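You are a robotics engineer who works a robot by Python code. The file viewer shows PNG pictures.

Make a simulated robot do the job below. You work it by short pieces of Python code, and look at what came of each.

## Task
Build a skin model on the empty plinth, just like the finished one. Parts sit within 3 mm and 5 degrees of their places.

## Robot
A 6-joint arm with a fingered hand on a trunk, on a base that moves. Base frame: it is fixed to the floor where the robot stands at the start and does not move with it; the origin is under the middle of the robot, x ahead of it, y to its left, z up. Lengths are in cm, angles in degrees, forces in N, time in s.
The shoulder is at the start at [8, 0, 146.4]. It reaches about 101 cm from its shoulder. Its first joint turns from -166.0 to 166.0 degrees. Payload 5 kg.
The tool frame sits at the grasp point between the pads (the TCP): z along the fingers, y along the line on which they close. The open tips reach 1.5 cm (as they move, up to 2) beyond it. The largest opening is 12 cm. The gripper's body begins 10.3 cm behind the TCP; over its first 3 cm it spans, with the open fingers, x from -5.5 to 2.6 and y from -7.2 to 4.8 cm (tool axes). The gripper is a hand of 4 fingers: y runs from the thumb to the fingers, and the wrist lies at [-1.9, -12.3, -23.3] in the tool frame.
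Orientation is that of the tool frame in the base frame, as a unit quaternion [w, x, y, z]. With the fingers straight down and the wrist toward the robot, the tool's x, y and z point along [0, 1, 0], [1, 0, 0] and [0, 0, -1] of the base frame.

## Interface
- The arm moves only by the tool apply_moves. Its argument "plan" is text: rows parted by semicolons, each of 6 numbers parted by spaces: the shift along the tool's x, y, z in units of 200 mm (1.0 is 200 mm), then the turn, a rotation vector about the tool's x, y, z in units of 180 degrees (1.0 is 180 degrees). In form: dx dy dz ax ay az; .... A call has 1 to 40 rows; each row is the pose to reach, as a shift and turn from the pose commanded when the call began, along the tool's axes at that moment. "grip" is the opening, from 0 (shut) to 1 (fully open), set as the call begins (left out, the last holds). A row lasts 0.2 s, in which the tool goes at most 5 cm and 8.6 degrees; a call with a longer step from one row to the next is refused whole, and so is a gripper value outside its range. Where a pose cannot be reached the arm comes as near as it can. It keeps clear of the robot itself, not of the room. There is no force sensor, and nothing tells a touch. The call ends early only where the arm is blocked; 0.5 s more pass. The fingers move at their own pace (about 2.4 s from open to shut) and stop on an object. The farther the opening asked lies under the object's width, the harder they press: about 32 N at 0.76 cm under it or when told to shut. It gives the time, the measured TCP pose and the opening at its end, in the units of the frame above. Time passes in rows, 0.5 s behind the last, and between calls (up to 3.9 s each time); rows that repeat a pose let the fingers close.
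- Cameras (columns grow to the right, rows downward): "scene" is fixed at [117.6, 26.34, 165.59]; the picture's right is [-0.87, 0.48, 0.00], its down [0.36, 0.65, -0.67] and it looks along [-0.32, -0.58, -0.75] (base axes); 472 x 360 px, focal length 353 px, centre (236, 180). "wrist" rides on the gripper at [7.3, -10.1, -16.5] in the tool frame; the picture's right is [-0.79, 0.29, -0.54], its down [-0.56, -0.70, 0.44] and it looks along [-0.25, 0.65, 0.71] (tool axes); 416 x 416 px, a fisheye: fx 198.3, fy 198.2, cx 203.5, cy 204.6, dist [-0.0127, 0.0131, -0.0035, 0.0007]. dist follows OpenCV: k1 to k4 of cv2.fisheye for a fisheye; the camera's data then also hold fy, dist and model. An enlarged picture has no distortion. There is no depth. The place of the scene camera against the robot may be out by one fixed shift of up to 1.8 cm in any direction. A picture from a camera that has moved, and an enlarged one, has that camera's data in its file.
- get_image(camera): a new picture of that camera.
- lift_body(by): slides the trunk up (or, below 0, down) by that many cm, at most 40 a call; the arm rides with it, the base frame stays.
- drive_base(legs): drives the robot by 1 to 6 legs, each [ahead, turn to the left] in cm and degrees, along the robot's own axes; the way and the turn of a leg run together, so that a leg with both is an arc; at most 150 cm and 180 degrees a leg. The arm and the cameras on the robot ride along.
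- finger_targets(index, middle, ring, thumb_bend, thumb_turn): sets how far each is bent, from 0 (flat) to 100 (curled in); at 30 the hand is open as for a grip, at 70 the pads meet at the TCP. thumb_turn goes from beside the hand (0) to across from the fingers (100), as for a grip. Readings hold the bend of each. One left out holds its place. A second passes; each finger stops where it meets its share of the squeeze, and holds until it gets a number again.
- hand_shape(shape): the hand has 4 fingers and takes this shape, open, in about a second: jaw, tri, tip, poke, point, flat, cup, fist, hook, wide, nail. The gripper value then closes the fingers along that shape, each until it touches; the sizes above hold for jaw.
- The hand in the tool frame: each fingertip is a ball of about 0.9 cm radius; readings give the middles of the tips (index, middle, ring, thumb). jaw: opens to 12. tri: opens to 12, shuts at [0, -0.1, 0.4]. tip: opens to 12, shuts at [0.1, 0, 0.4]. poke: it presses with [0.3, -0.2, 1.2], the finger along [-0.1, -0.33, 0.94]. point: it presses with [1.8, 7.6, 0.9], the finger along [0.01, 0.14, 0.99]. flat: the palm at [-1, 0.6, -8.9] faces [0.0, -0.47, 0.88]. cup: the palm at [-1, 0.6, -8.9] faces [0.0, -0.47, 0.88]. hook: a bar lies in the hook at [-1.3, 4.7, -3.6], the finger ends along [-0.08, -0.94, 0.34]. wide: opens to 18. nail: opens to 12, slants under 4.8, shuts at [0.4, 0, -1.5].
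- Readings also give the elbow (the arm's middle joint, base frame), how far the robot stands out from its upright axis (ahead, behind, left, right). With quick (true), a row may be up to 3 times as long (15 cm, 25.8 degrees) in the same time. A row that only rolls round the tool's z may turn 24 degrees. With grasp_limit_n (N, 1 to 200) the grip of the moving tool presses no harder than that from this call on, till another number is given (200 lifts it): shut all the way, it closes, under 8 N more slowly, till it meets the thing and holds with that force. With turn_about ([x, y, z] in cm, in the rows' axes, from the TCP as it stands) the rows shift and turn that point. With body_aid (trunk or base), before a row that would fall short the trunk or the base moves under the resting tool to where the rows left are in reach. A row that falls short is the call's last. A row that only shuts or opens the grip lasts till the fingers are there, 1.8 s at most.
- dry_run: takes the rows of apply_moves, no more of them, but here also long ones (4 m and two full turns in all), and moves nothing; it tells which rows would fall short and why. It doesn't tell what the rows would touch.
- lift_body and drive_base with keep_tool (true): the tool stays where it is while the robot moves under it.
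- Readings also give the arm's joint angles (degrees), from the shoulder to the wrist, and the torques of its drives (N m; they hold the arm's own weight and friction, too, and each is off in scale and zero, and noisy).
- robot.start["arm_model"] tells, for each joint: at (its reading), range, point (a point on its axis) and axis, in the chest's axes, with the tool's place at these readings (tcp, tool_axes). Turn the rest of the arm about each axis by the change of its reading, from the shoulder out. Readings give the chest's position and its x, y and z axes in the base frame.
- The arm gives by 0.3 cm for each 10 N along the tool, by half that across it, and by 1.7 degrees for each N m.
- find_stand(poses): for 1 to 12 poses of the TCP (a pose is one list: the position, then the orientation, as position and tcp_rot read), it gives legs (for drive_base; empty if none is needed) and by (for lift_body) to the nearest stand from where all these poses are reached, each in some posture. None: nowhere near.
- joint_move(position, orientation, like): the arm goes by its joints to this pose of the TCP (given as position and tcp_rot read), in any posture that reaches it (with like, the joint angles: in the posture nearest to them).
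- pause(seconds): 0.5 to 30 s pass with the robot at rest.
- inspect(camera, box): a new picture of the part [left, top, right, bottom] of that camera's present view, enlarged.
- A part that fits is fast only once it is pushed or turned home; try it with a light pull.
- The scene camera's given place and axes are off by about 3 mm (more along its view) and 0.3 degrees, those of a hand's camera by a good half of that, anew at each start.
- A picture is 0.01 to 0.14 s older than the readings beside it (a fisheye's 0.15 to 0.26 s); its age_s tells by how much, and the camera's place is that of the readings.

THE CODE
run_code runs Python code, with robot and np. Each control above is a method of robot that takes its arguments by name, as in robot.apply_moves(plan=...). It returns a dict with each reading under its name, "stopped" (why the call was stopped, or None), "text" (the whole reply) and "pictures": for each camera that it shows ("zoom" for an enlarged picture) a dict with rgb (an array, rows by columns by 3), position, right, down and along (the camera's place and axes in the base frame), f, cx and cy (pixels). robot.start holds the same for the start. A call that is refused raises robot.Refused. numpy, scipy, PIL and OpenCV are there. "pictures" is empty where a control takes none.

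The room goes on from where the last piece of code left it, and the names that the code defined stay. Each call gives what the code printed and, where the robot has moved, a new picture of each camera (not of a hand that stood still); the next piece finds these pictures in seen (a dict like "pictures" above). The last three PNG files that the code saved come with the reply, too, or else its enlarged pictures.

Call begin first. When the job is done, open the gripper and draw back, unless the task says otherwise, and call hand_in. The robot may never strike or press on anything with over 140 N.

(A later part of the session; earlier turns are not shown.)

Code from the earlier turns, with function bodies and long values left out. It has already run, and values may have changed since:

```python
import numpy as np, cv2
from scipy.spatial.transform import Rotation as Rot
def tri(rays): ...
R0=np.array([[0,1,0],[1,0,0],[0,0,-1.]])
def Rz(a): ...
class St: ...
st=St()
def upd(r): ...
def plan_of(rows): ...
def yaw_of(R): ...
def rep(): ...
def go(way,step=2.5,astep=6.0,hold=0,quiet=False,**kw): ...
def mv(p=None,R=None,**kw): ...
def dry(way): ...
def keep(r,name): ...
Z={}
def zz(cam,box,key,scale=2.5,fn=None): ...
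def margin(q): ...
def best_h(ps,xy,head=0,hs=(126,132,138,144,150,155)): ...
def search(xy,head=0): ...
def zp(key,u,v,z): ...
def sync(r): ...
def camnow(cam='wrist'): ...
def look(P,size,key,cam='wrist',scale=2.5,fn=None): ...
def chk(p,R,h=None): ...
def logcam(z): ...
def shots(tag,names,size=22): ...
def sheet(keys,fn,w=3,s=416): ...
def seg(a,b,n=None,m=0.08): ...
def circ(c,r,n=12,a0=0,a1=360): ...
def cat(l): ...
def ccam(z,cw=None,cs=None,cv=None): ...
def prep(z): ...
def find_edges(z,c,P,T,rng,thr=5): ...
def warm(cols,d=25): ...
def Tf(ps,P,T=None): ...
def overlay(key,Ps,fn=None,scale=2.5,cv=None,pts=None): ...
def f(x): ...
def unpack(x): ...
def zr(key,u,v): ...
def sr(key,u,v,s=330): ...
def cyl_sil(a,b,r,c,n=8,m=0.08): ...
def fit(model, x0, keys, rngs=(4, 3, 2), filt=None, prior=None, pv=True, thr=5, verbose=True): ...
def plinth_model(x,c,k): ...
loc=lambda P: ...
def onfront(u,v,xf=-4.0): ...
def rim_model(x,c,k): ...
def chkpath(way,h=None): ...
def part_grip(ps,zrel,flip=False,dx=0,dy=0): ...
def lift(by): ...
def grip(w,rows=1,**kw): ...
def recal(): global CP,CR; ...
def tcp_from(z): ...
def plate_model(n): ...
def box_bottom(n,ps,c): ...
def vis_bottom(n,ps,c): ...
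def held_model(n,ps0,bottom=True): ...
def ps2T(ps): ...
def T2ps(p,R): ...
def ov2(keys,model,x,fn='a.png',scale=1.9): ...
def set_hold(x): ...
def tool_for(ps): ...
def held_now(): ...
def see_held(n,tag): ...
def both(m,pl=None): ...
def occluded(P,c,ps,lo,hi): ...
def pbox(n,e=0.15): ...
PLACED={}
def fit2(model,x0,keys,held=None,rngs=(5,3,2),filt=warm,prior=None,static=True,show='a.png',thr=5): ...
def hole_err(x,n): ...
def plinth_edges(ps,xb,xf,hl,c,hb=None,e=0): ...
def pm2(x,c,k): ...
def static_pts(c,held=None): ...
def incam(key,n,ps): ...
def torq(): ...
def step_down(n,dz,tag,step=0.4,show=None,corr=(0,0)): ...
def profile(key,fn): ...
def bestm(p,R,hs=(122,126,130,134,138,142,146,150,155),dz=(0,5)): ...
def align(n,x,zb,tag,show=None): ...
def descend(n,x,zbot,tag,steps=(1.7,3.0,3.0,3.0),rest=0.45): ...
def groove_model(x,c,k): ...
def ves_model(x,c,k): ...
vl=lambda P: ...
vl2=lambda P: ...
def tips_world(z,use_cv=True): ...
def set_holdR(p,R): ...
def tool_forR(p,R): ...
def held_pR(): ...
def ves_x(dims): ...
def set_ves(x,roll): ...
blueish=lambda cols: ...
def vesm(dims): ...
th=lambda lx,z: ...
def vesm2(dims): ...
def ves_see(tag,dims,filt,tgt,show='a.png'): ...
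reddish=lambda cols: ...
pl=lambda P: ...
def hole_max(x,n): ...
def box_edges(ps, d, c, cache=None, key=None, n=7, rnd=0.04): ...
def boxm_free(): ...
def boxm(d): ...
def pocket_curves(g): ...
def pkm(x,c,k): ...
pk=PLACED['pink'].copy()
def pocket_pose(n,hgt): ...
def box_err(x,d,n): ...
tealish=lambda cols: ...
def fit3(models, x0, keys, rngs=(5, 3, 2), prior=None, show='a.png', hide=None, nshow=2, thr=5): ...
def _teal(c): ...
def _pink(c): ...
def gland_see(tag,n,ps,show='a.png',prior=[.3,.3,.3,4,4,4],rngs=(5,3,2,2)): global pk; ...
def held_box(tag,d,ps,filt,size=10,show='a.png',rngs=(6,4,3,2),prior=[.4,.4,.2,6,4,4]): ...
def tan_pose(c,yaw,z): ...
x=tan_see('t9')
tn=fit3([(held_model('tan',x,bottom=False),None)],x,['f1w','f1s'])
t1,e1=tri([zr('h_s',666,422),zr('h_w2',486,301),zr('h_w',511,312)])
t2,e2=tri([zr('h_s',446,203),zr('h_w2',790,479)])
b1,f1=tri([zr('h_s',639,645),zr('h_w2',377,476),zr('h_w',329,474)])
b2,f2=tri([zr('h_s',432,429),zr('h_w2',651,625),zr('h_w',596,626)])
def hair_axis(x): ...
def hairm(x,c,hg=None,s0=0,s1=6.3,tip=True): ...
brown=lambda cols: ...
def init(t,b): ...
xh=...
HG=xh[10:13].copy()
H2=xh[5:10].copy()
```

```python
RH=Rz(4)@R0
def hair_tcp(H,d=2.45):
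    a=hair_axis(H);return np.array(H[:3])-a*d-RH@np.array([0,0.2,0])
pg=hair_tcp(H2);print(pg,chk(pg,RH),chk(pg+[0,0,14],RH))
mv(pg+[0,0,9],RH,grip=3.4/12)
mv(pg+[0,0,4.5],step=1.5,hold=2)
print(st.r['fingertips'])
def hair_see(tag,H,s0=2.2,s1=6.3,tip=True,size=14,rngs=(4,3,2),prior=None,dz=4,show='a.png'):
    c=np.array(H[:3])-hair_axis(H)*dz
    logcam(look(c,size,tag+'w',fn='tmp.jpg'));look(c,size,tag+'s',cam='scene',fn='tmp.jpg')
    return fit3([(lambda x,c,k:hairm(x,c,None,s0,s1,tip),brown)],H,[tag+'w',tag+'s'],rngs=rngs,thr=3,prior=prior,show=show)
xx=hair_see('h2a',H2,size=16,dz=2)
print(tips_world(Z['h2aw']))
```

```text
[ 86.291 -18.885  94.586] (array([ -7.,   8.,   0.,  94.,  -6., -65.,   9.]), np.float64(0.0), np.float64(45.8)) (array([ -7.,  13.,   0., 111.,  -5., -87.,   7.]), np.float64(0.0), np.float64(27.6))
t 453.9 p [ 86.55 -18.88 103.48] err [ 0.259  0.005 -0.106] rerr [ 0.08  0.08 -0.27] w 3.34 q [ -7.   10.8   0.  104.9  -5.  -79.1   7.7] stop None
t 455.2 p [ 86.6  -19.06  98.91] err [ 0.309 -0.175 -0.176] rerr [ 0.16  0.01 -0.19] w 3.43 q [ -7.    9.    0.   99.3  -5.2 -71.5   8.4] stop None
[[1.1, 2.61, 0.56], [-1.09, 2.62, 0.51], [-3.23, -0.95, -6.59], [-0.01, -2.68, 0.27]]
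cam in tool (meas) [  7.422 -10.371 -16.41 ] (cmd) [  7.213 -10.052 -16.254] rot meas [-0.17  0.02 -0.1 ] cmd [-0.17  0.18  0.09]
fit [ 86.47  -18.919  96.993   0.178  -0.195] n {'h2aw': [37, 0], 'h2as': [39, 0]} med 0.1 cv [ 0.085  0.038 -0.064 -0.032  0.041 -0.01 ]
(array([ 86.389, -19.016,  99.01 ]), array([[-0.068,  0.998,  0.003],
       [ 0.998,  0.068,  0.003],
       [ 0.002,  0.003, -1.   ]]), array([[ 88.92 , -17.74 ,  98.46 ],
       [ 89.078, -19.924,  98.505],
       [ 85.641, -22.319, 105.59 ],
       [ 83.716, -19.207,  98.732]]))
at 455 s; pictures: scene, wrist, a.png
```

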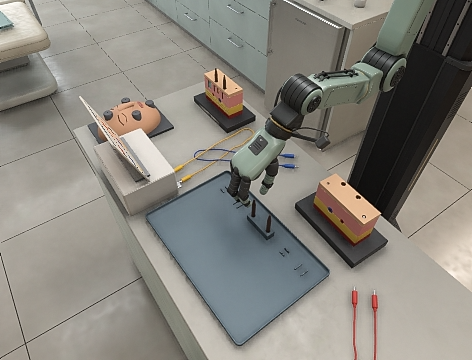

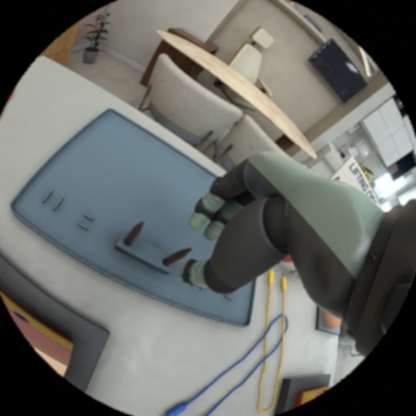

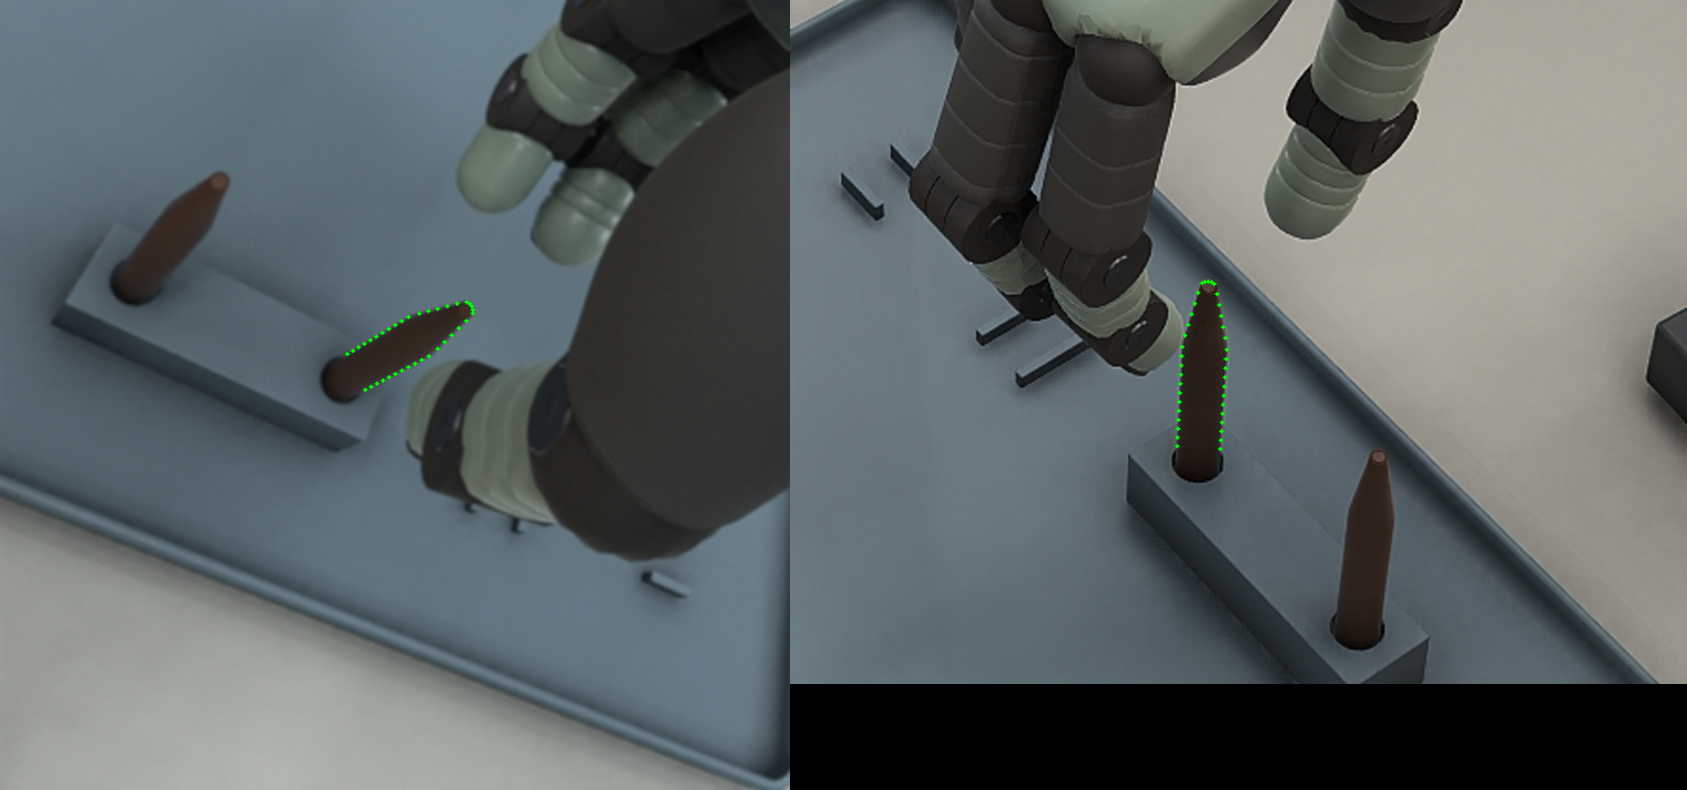

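```python
H2=xx.copy()
mv(st.cp+np.array([-0.12,0.09,-4.46]),step=0.8,hold=2)
grip(1.8,rows=2,grasp_limit_n=6)
xx=hair_see('h2b',H2,size=12,dz=3,prior=[.2,.2,.2,1,1])
print(tips_world(Z['h2bw']))
```

```text
t 456.8 p [ 86.39 -18.83  94.59] err [ 0.219 -0.035 -0.036] rerr [ 0.16  0.01 -0.19] w 3.43 q [ -7.1   8.    0.   93.2  -5.6 -64.4   9.3] stop None
w 1.96 tips [[0.99, 1.4, 0.36], [-1.14, 1.39, 0.3], [-3.33, -0.81, -6.91], [0.1, -1.43, 0.07]] bend [68.0, 67.0, 97.0, 63.0, 100.0]
cam in tool (meas) [  7.381 -10.204 -16.37 ] (cmd) [  7.308  -9.966 -16.354] rot meas [-0.13 -0.02 -0.  ] cmd [-0.14  0.15  0.19]
fit [ 86.487 -18.89   97.064  -0.05   -0.413] n {'h2bw': [2, 0], 'h2bs': [23, 0]} med 0.09 cv [ 0.101  0.036 -0.012 -0.019  0.052 -0.007]
(array([ 86.374, -18.876,  94.624]), array([[-0.066,  0.998,  0.003],
       [ 0.998,  0.066,  0.002],
       [ 0.002,  0.003, -1.   ]]), array([[ 87.707, -17.795,  94.27 ],
       [ 87.837, -19.922,  94.326],
       [ 85.768, -22.266, 101.526],
       [ 84.941, -18.871,  94.551]]))
at 458 s; pictures: scene, wrist, a.png
```

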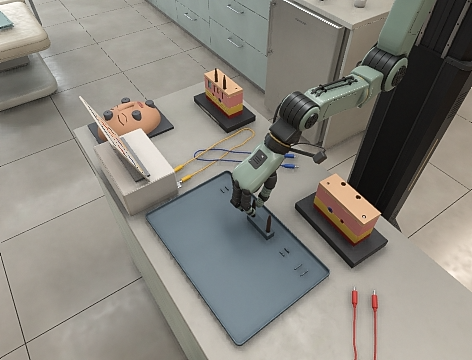

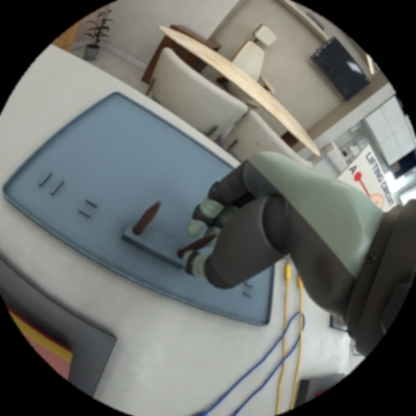

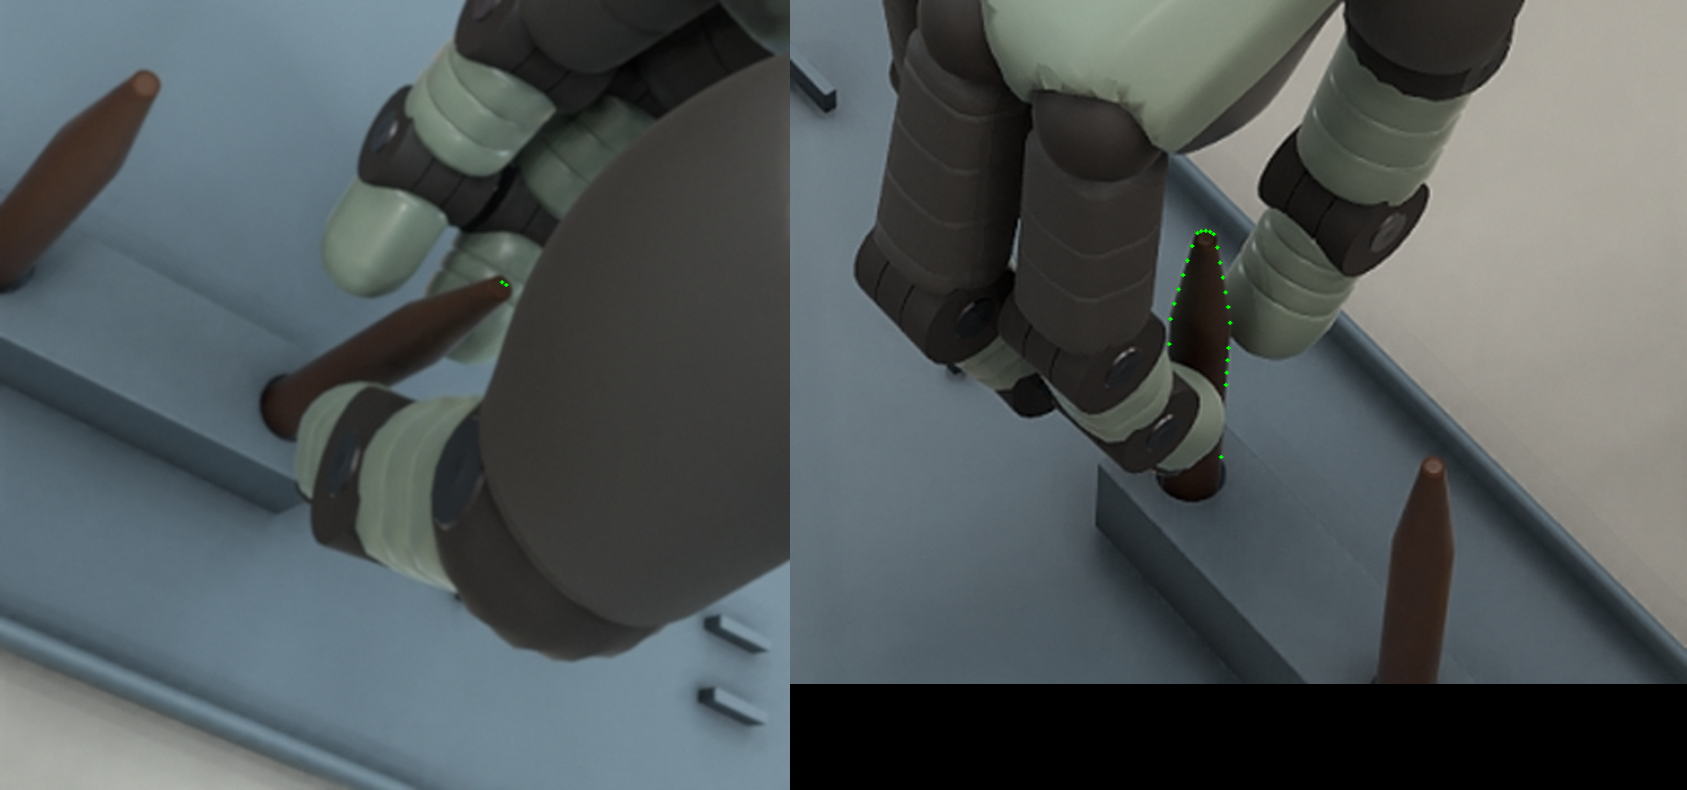

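```python
mv(st.cp+np.array([-0.06,0,-0.25]),step=0.3,hold=1)
print(st.r['fingertips'],st.r['width'])
grip(0,rows=4,grasp_limit_n=6)
r=robot.pause(seconds=0.5);upd(r);print(r['width'],r['fingertips'],r['bend'])
brown=lambda cols: np.maximum((cols[0][:,0]-cols[0][:,1])/(cols[0][:,0]+1),(cols[1][:,0]-cols[1][:,1])/(cols[1][:,0]+1))>0.10
xx=hair_see('h2c',H2,size=12,dz=3,prior=[.2,.2,.2,2,2])
print(tips_world(Z['h2cw']))
```

```text
t 458.9 p [ 86.38 -18.82  94.23] err [ 0.269 -0.025 -0.146] rerr [ 0.16  0.01 -0.19] w 1.87 q [ -7.2   7.8   0.   92.9  -5.7 -64.    9.4] stop None
[[1.1, 1.75, 0.48], [-1.13, 1.77, 0.43], [-3.28, -0.87, -6.41], [-0.01, -1.96, 0.26]] 1.87
w 0.39 tips [[1.04, 0.81, 0.42], [-1.22, 0.89, 0.36], [-3.4, -0.79, -7.25], [0.13, -1.14, 0.37]] bend [70.0, 70.0, 99.0, 68.0, 100.0]
0.39 [[1.04, 0.81, 0.42], [-1.22, 0.89, 0.36], [-3.3, -0.68, -7.41], [0.13, -1.14, 0.37]] [70.0, 70.0, 100.0, 68.0, 100.0]
cam in tool (meas) [  7.387 -10.117 -16.419] (cmd) [  7.321  -9.875 -16.254] rot meas [0.02 0.02 0.04] cmd [-0.15  0.18  0.23]
fit [ 86.653 -18.808  97.245   1.625   1.229] n {'h2cw': [9, 0], 'h2cs': [15, 0]} med 0.18 cv [ 0.063  0.076 -0.019 -0.039  0.028  0.002]
(array([ 86.347, -18.846,  94.231]), array([[-0.065,  0.998,  0.002],
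       [ 0.998,  0.065,  0.003],
       [ 0.003,  0.002, -1.   ]]), array([[ 87.089, -17.754,  93.815],
       [ 87.315, -20.005,  93.87 ],
       [ 85.868, -22.204, 101.631],
       [ 85.202, -18.79 ,  93.858]]))
at 461 s; pictures: scene, wrist, a.png
```

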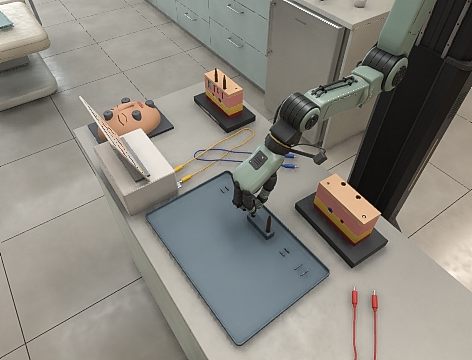

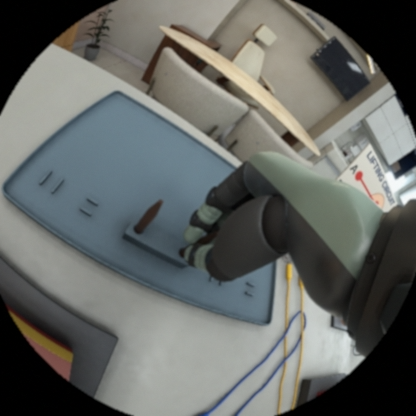

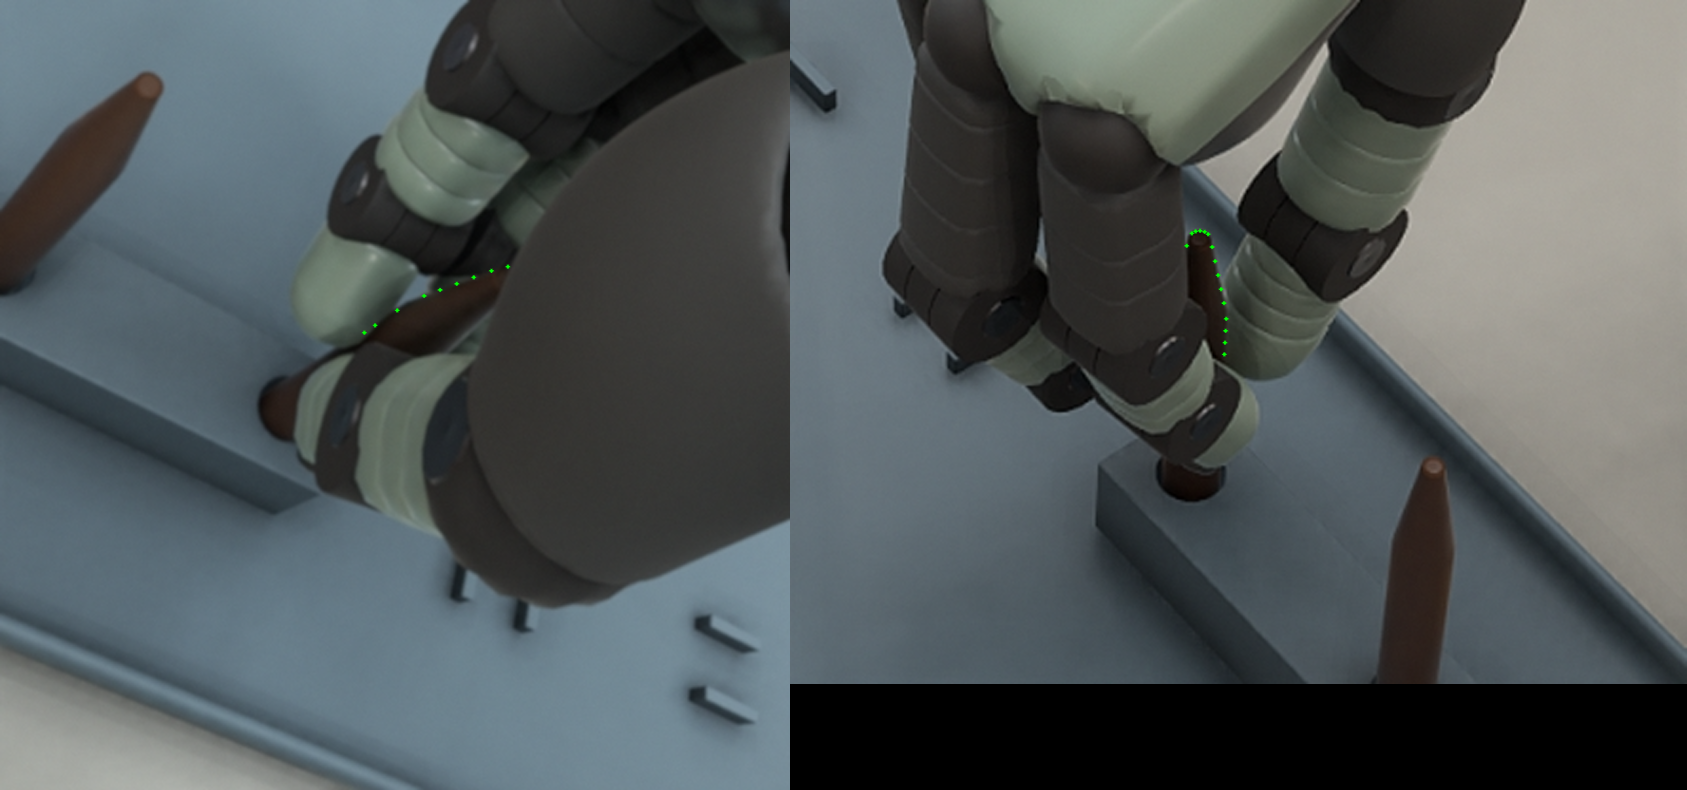

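```python
mv(st.cp+np.array([0,0,1.2]),step=0.3,hold=2)
print(st.r['width'],st.r['fingertips'])
xx=hair_see('h2d',xx+[0,0,1.2,0,0],size=12,dz=4,prior=[.2,.2,.3,2,2],s1=7.3)
```

```text
t 462.7 p [ 86.26 -18.89  95.41] err [ 0.149 -0.095 -0.166] rerr [ 0.17 -0.16 -0.19] w 0.26 q [ -7.3   7.9   0.   94.7  -5.6 -65.9   9.3] stop None
0.26 [[1.23, 0.84, 0.39], [-1.22, 0.89, 0.36], [-3.34, -0.58, -7.57], [0.02, -0.96, 0.32]]
cam in tool (meas) [  7.496 -10.099 -16.399] (cmd) [  7.379  -9.981 -16.224] rot meas [ 0.07 -0.01  0.03] cmd [-0.09  0.15  0.22]
fit [ 86.673 -18.796  98.389   2.036   0.665] n {'h2dw': [11, 0], 'h2ds': [15, 0]} med 0.14 cv [ 0.096  0.019 -0.008 -0.006  0.051 -0.005]
at 463 s; pictures: scene, wrist, a.png
```

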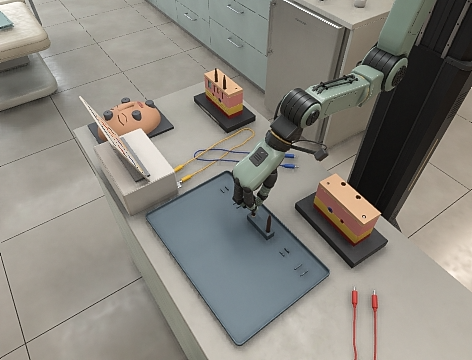

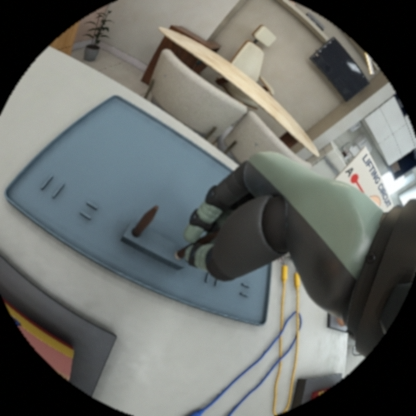

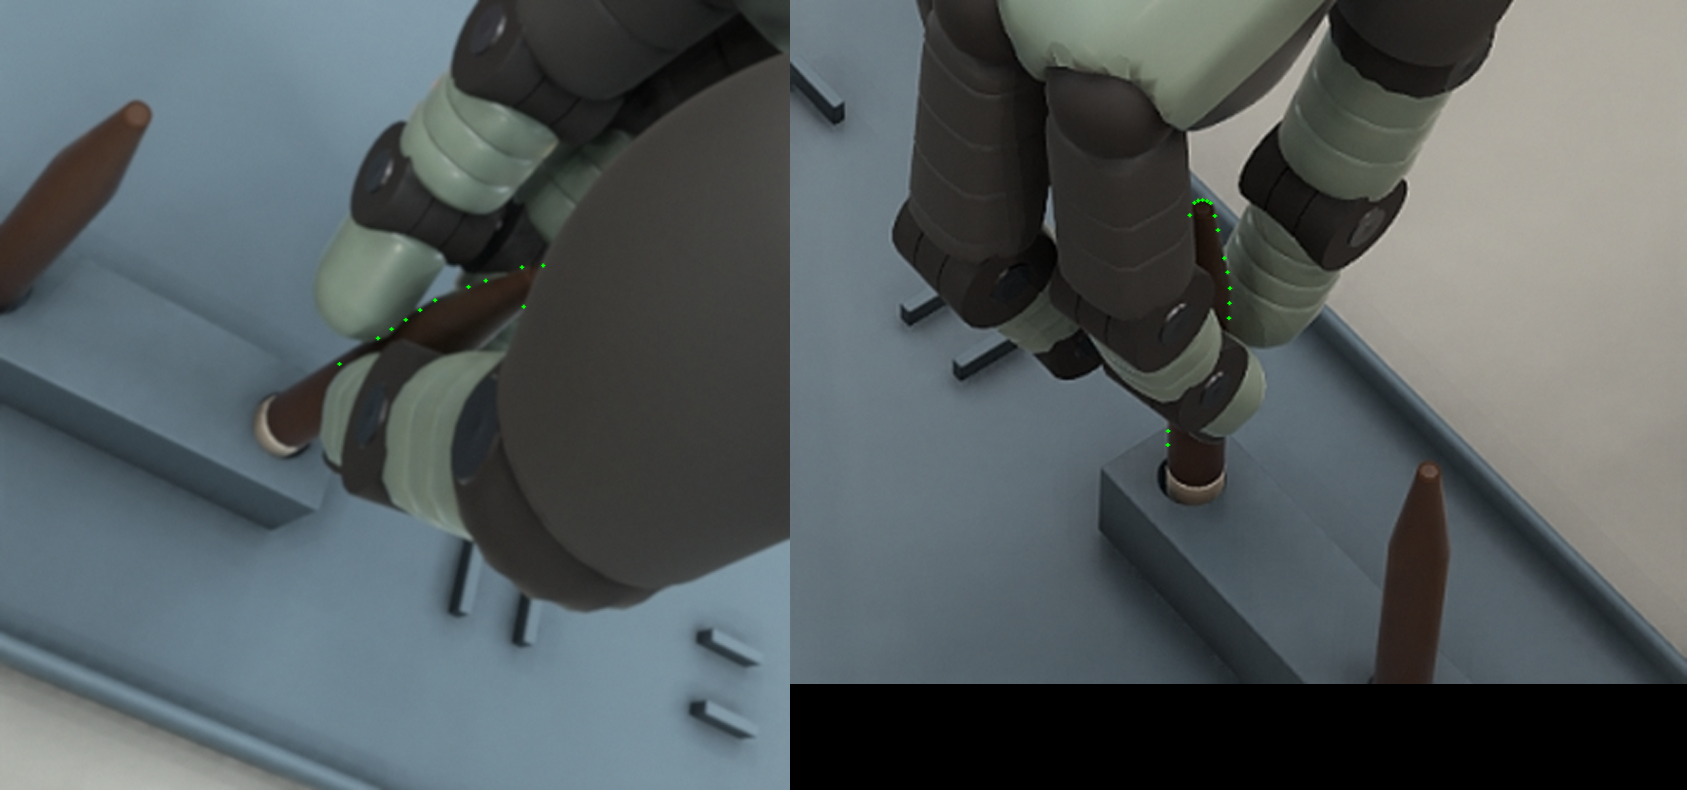

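```python
mv(st.cp+np.array([0,0,1.5]),step=0.3,hold=2)
print(st.r['width'],st.r['fingertips'])
r=robot.pause(seconds=1.5);upd(r);print(r['width'],r['fingertips'],r['bend'])
c=np.array([86.5,-18.85,93.5])
look(c,10,'h2ew');look(c,10,'h2es',cam='scene')
```

```text
t 464.2 p [ 86.28 -18.8   96.94] err [ 0.169 -0.005 -0.136] rerr [ 0.16  0.01 -0.19] w 0.2 q [ -7.2   8.2   0.   97.   -5.5 -68.4   9. ] stop None
0.2 [[1.14, 0.75, 0.4], [-1.06, 0.91, 0.39], [-3.43, -0.46, -7.8], [0.02, -0.96, 0.32]]
0.2 [[1.14, 0.75, 0.4], [-1.06, 0.91, 0.39], [-3.43, -0.46, -7.8], [0.02, -0.96, 0.32]] [70.0, 70.0, 100.0, 69.0, 100.0]
at 466 s; pictures: scene, wrist, h2ew.png, h2es.png
```

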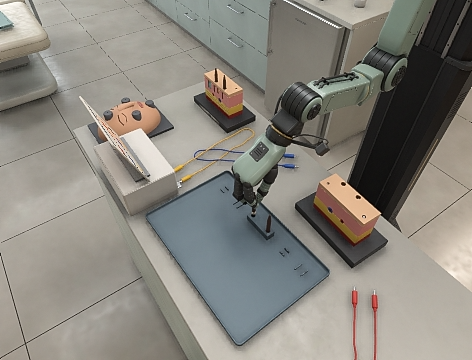

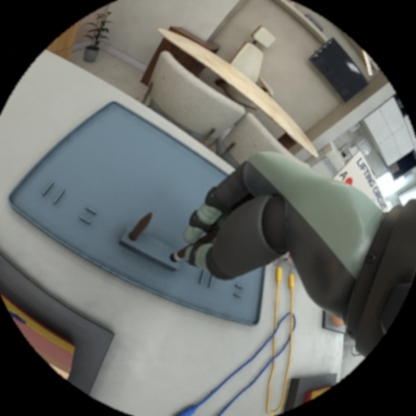

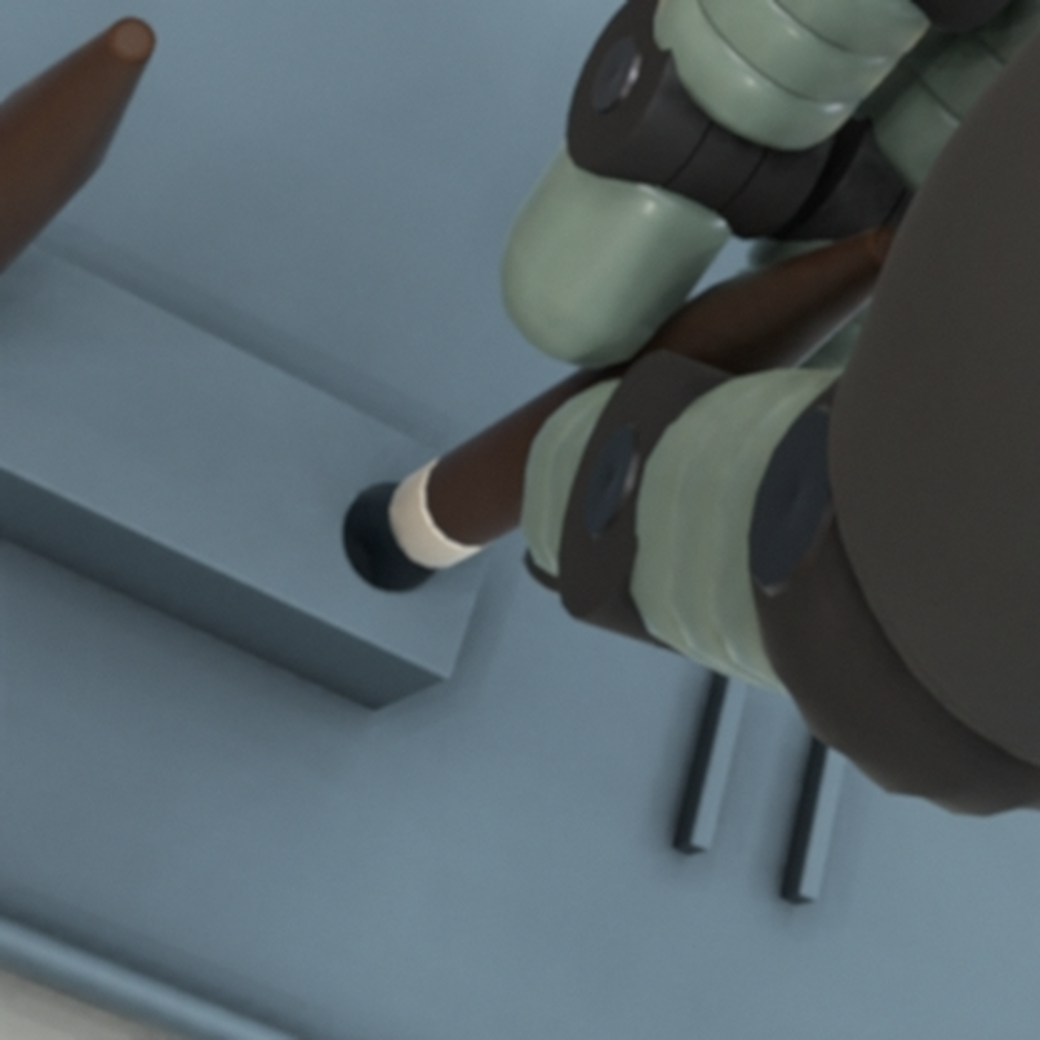

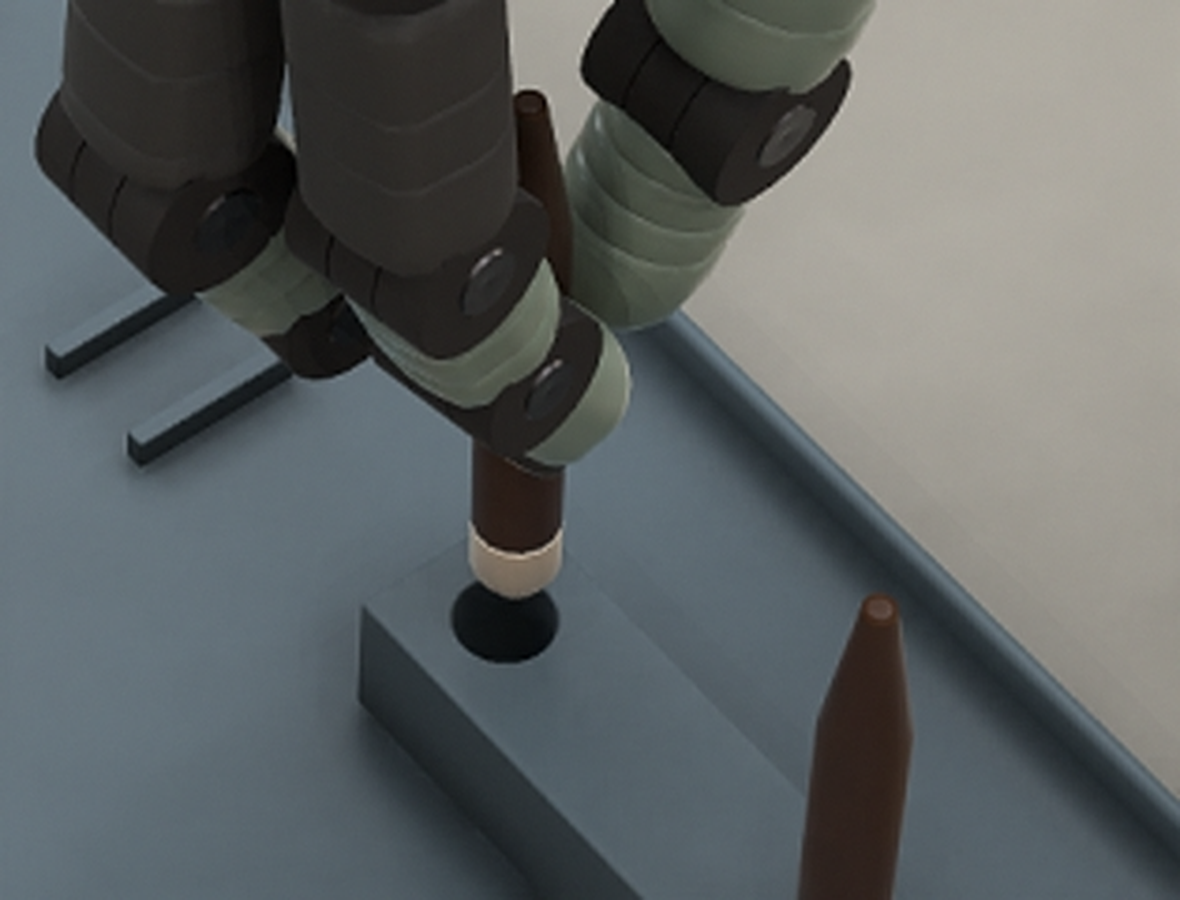

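```python
bt,e=tri([zr('h2ew',462,500),zr('h2es',515,520)]);tp_,e2=tri([zr('h2ew',876,240),zr('h2es',531,102)]);print(bt,e,tp_,e2,np.linalg.norm(tp_-bt))
HB=np.array([np.linalg.norm(tp_-bt),0.52,0.9])
def frame(t,a,c):
    v=t-c['position'];v/=np.linalg.norm(v);e1=np.cross(a,v);e1/=np.linalg.norm(e1);e2=np.cross(e1,a);return e1,e2
def arc(t,a,c,r,ths):
    e1,e2=frame(t,a,c);th=np.radians(ths)[:,None];return t+r*(np.cos(th)*e1+np.sin(th)*e2),-np.sin(th)*e1+np.cos(th)*e2
def bulbm(x,c,hb=None):
    Lb,rb,lb=HB if hb is None else hb
    a=hair_axis(x);b=np.array(x[:3])
    return cat([arc(b,a,c,rb,np.linspace(205,335,9)),cyl_sil(b-a*0.1,b-a*0.55,rb,c,n=3,m=0.0)])
def shaftm(x,c,hb=None):
    Lb=(HB if hb is None else hb)[0];a=hair_axis(x);t=np.array(x[:3])+a*Lb
    P,T=hairm(np.r_[t,x[3:5]],c,np.array([0.5,2.22,0.18]),2.2,Lb-0.25,True)
    return cat([(P,T),cyl_sil(t-a*(Lb-2.2),t-a*(Lb-.3),0.5,c,n=6,m=0.05)])
brown=lambda cols: np.maximum((cols[0][:,0]-cols[0][:,1])/(cols[0][:,0]+1),(cols[1][:,0]-cols[1][:,1])/(cols[1][:,0]+1))>0.17
cream=lambda cols: np.maximum((cols[0][:,0]-cols[0][:,2])*(cols[0][:,0]>110),(cols[1][:,0]-cols[1][:,2])*(cols[1][:,0]>110))>12
x0=np.r_[bt,init(tp_,bt)[3:]]
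xb=fit3([(lambda x,c,k:shaftm(x,c,[x[5],x[6],.9]),brown),(lambda x,c,k:bulbm(x,c,[x[5],x[6],.9]),cream)],np.r_[x0,HB[:2]],['h2ew','h2es'],rngs=(2,1.5,1.2),thr=3,prior=[.3,.3,.3,3,3,.2,.05])
```

```text
[ 86.455 -18.822  92.226] [0.004, 0.004] [ 86.622 -18.743  99.911] [0.058, 0.058] 7.687216173679931
fit [ 86.436 -18.828  92.321   1.344   0.064   7.577   0.537] n {'h2ew': [3, 7, 0], 'h2es': [15, 9, 0]} med 0.15 cv [-0.004  0.013 -0.068 -0.013 -0.051  0.034]
at 466 s; pictures: a.png
```

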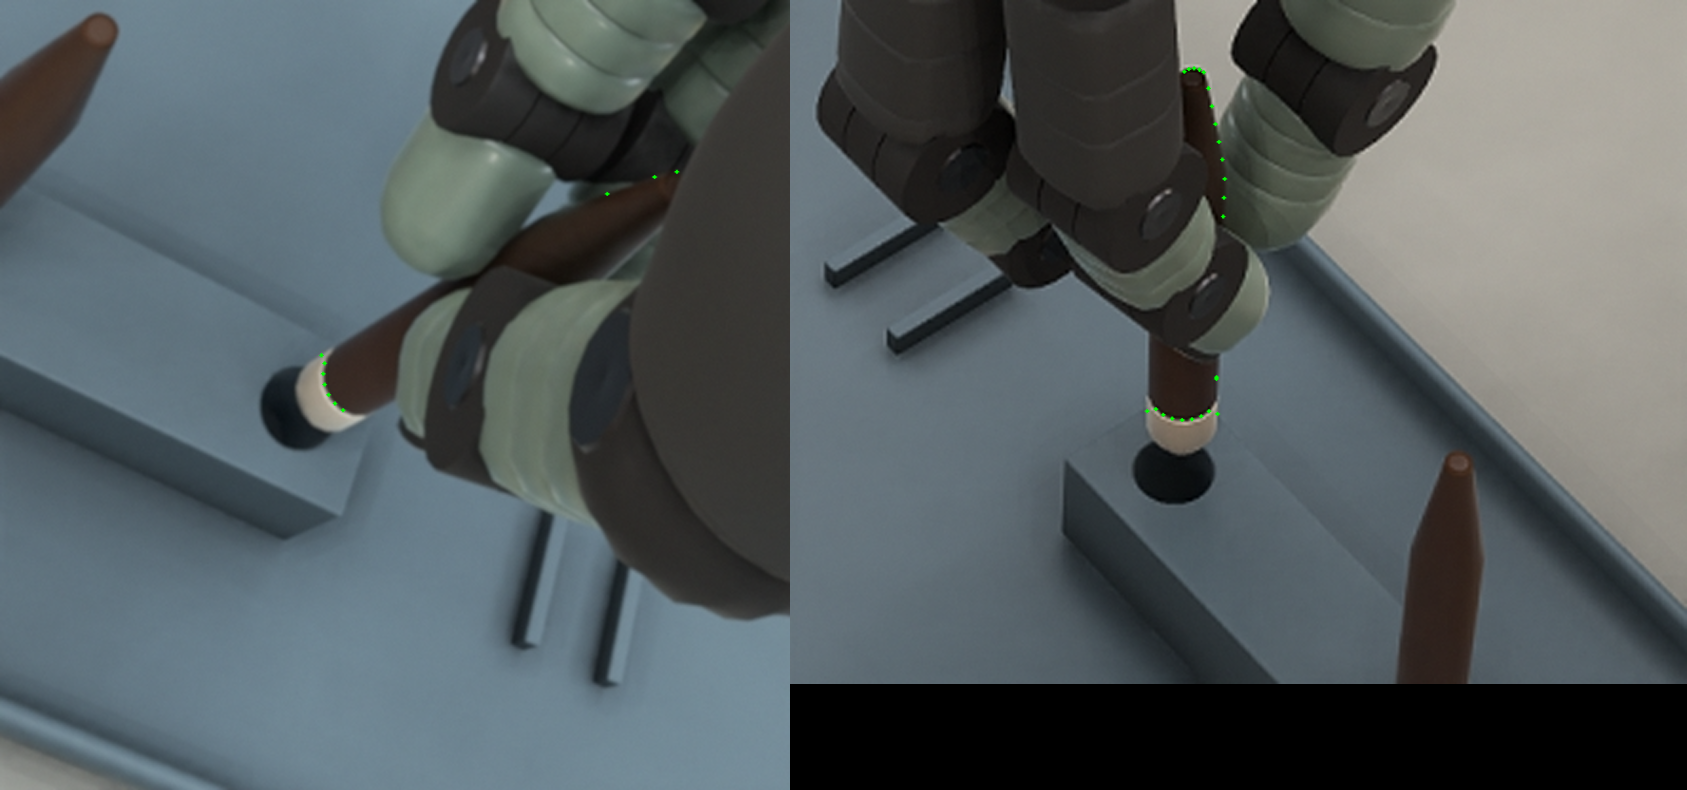

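```python
HB=np.array([7.58,0.53,0.9])
def side(b,a,c,s0,s1,r0,r1,sg,n):
    e1,e2=frame(b+a*(s0+s1)/2,a,c);v=b+a*(s0+s1)/2-c['position'];v/=np.linalg.norm(v)
    k=(r0-r1)/(s1-s0);sp=-k*(v@a)/(v@e2);u=sg*np.sqrt(1-sp*sp)*e1+sp*e2
    return seg(b+a*s0+r0*u,b+a*s1+r1*u,n,0.05)
def heldhair(x,c,k,hb=None,rs=0.51,bulb=True,lo=0.15):
    Lb,rb,lb=HB if hb is None else hb
    a=hair_axis(x);b=np.array(x[:3]);L=[];rr=lambda s:0.18+(rs-0.18)*(Lb-s)/2.22
    if bulb: L+=[arc(b,a,c,rb,np.linspace(205,335,9)),side(b,a,c,-.55,-.1,rb,rb,1,3),side(b,a,c,-.55,-.1,rb,rb,-1,3)]
    if Z[k]['cam']=='wrist':
        L+=[side(b,a,c,max(lo,0.4),3.2,rs,rs,1,10),side(b,a,c,Lb-2.0,Lb-.9,rr(Lb-2.0),rr(Lb-.9),1,5),side(b,a,c,Lb-1.8,Lb-.6,rr(Lb-1.8),rr(Lb-.6),-1,5)]
        if lo<0.5:L.append(side(b,a,c,0.25,0.8,rs,rs,-1,3))
    else:
        L+=[side(b,a,c,Lb-2.0,Lb-.2,rr(Lb-2.0),rr(Lb-.2),-1,7),arc(b+a*Lb,a,c,0.18,np.array([40,65,90,115,140.]))]
        if lo<1: L+=[side(b,a,c,0.2,1.3,rs,rs,1,5),side(b,a,c,0.2,1.1,rs,rs,-1,5)]
    return cat(L)
xb2=fit3([(lambda x,c,k:heldhair(x,c,k,[x[5],x[6],.9],x[7]),None)],np.r_[xb,0.51],['h2ew','h2es'],rngs=(2,1.5,1.2),thr=3,prior=[.3,.3,.3,3,3,.2,.05,.05])
```

```text
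fit [ 86.423 -18.853  92.25    1.383   0.046   7.616   0.515   0.522] n {'h2ew': [32, 0], 'h2es': [35, 0]} med 0.12 cv [ 0.015  0.023 -0.144 -0.009 -0.062  0.06 ]
at 466 s; pictures: a.png
```

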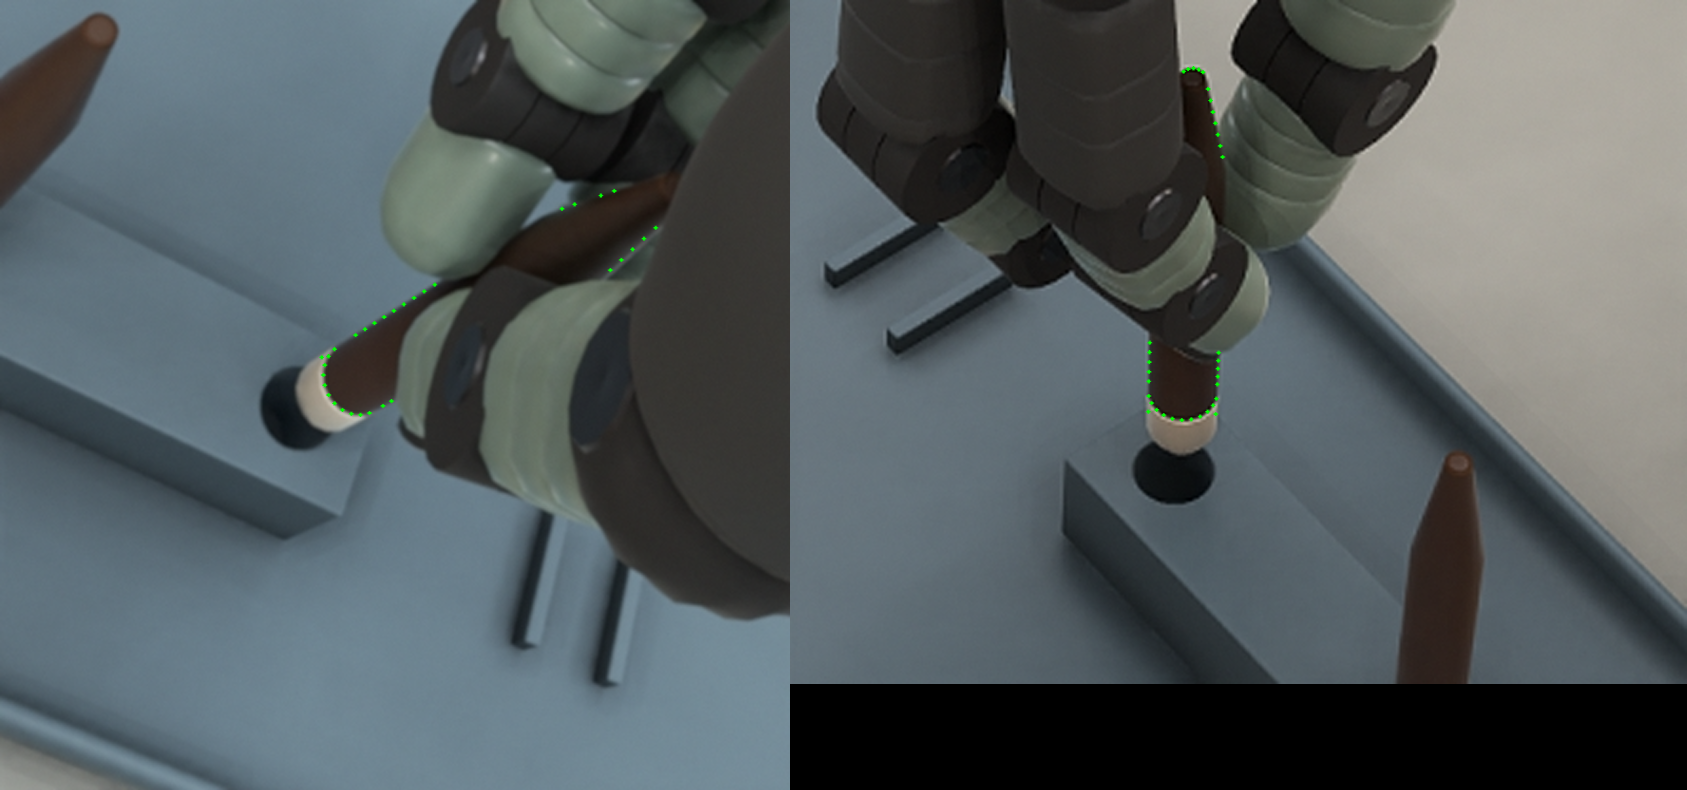

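```python
HB=np.array([7.6,0.52,0.9])
def hairR(x):
    a=hair_axis(x);w=np.cross([0,0,1.],a);return Rot.from_rotvec(w).as_matrix()
def hair_now():
    p,R=held_pR();a=R[:,2];return np.r_[p,np.degrees(np.arctan(a[:2]/a[2]))]
set_holdR(xb2[:3],hairR(xb2))
tn=(np.array(PLACED['tan'])+x)/2;tn[4:]=0;print(tn)
holeA=Tf(tn,np.array([-3.05,1.2,0]));holeB=Tf(tn,np.array([-3.05,-3.8,0]))
print(holeA,holeB,Tf(pk,np.array([[-3.05,1.2,0],[-3.05,-3.8,0]])))
p1,R1=tool_forR(holeA+[0,0,2.3],np.eye(3));print(p1,chk(p1,R1))
mv(st.cp+[0,0,3],step=0.8)
mv([st.cp[0],st.cp[1],p1[2]+1.5],R1,step=1.2)
mv(p1+[0,0,1.5],step=1.2)
mv(p1,step=0.5,hold=3)
print(st.r['width'],st.r['fingertips'])
def holem(h,r=0.65,n=16): return circ(h,r,n)
def hh_see(tag,size=12,rngs=(4,2,1.3),show='a.png',**kw):
    x0=hair_now();c=x0[:3]+[0,0,1.5]
    logcam(look(c,size,tag+'w',fn='tmp.jpg'));look(c,size,tag+'s',cam='scene',fn='tmp.jpg')
    x=fit3([(lambda x,c,k:heldhair(x,c,k,rs=0.52,**kw),None)],x0,[tag+'w',tag+'s'],rngs=rngs,thr=3,prior=[.3,.3,.2,2,2],show=show);print('pred',x0);return x
xa=hh_see('h2f')
```

```text
in hand [-0.08   0.307  4.826] [ 0.002  1.384 -4.   ]
[ 68.882  -6.229 100.357   3.709   0.      0.   ]
[ 65.76   -5.229 100.357] [ 66.084 -10.219 100.357] [[ 65.759  -5.27   99.16 ]
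 [ 66.073 -10.26   99.16 ]]
[ 65.332  -5.174 107.474] (array([-43.,  -4.,   0., 129., -26., -95.,  34.]), np.float64(0.0), np.float64(17.7))
t 466.9 p [ 86.28 -18.91  99.9 ] err [ 0.169 -0.115 -0.176] rerr [ 0.17 -0.16 -0.19] w 0.2 q [ -7.1   8.9   0.  101.   -5.3 -73.1   8.4] stop None
t 468.9 p [ 86.22 -18.73 108.89] err [ 0.109  0.065 -0.084] rerr [ 0.01 -0.07 -0.35] w 0.2 q [ -7.5  12.5   0.  111.7  -5.5 -86.1   7.4] stop None
t 473.6 p [ 65.59  -5.21 108.92] err [ 0.258 -0.036 -0.054] rerr [ 0.01 -0.07 -0.44] w 0.04 q [-42.2  -2.6   0.  130.8 -25.7 -97.5  33.1] stop None
t 475.2 p [ 65.34  -5.36 107.42] err [ 0.008 -0.186 -0.054] rerr [ 0.09  0.01 -0.27] w 0.04 q [-42.1  -3.8   0.  129.2 -25.4 -95.   34.3] stop None
0.04 [[1.11, 0.84, 0.51], [-1.06, 0.91, 0.39], [-3.2, -0.61, -7.64], [0.02, -0.96, 0.32]]
cam in tool (meas) [  7.357 -10.089 -16.553] (cmd) [  7.197 -10.059 -16.51 ] rot meas [-0.08  0.08 -0.05] cmd [-0.08  0.16  0.22]
fit [ 65.693  -5.351 102.858   0.043   1.419] n {'h2fw': [33, 7], 'h2fs': [20, 0]} med 0.17 cv [ 0.035 -0.041 -0.094  0.009  0.077 -0.038]
pred [ 65.76   -5.229 102.657  -0.      0.   ]
at 475 s; pictures: scene, wrist, a.png
```

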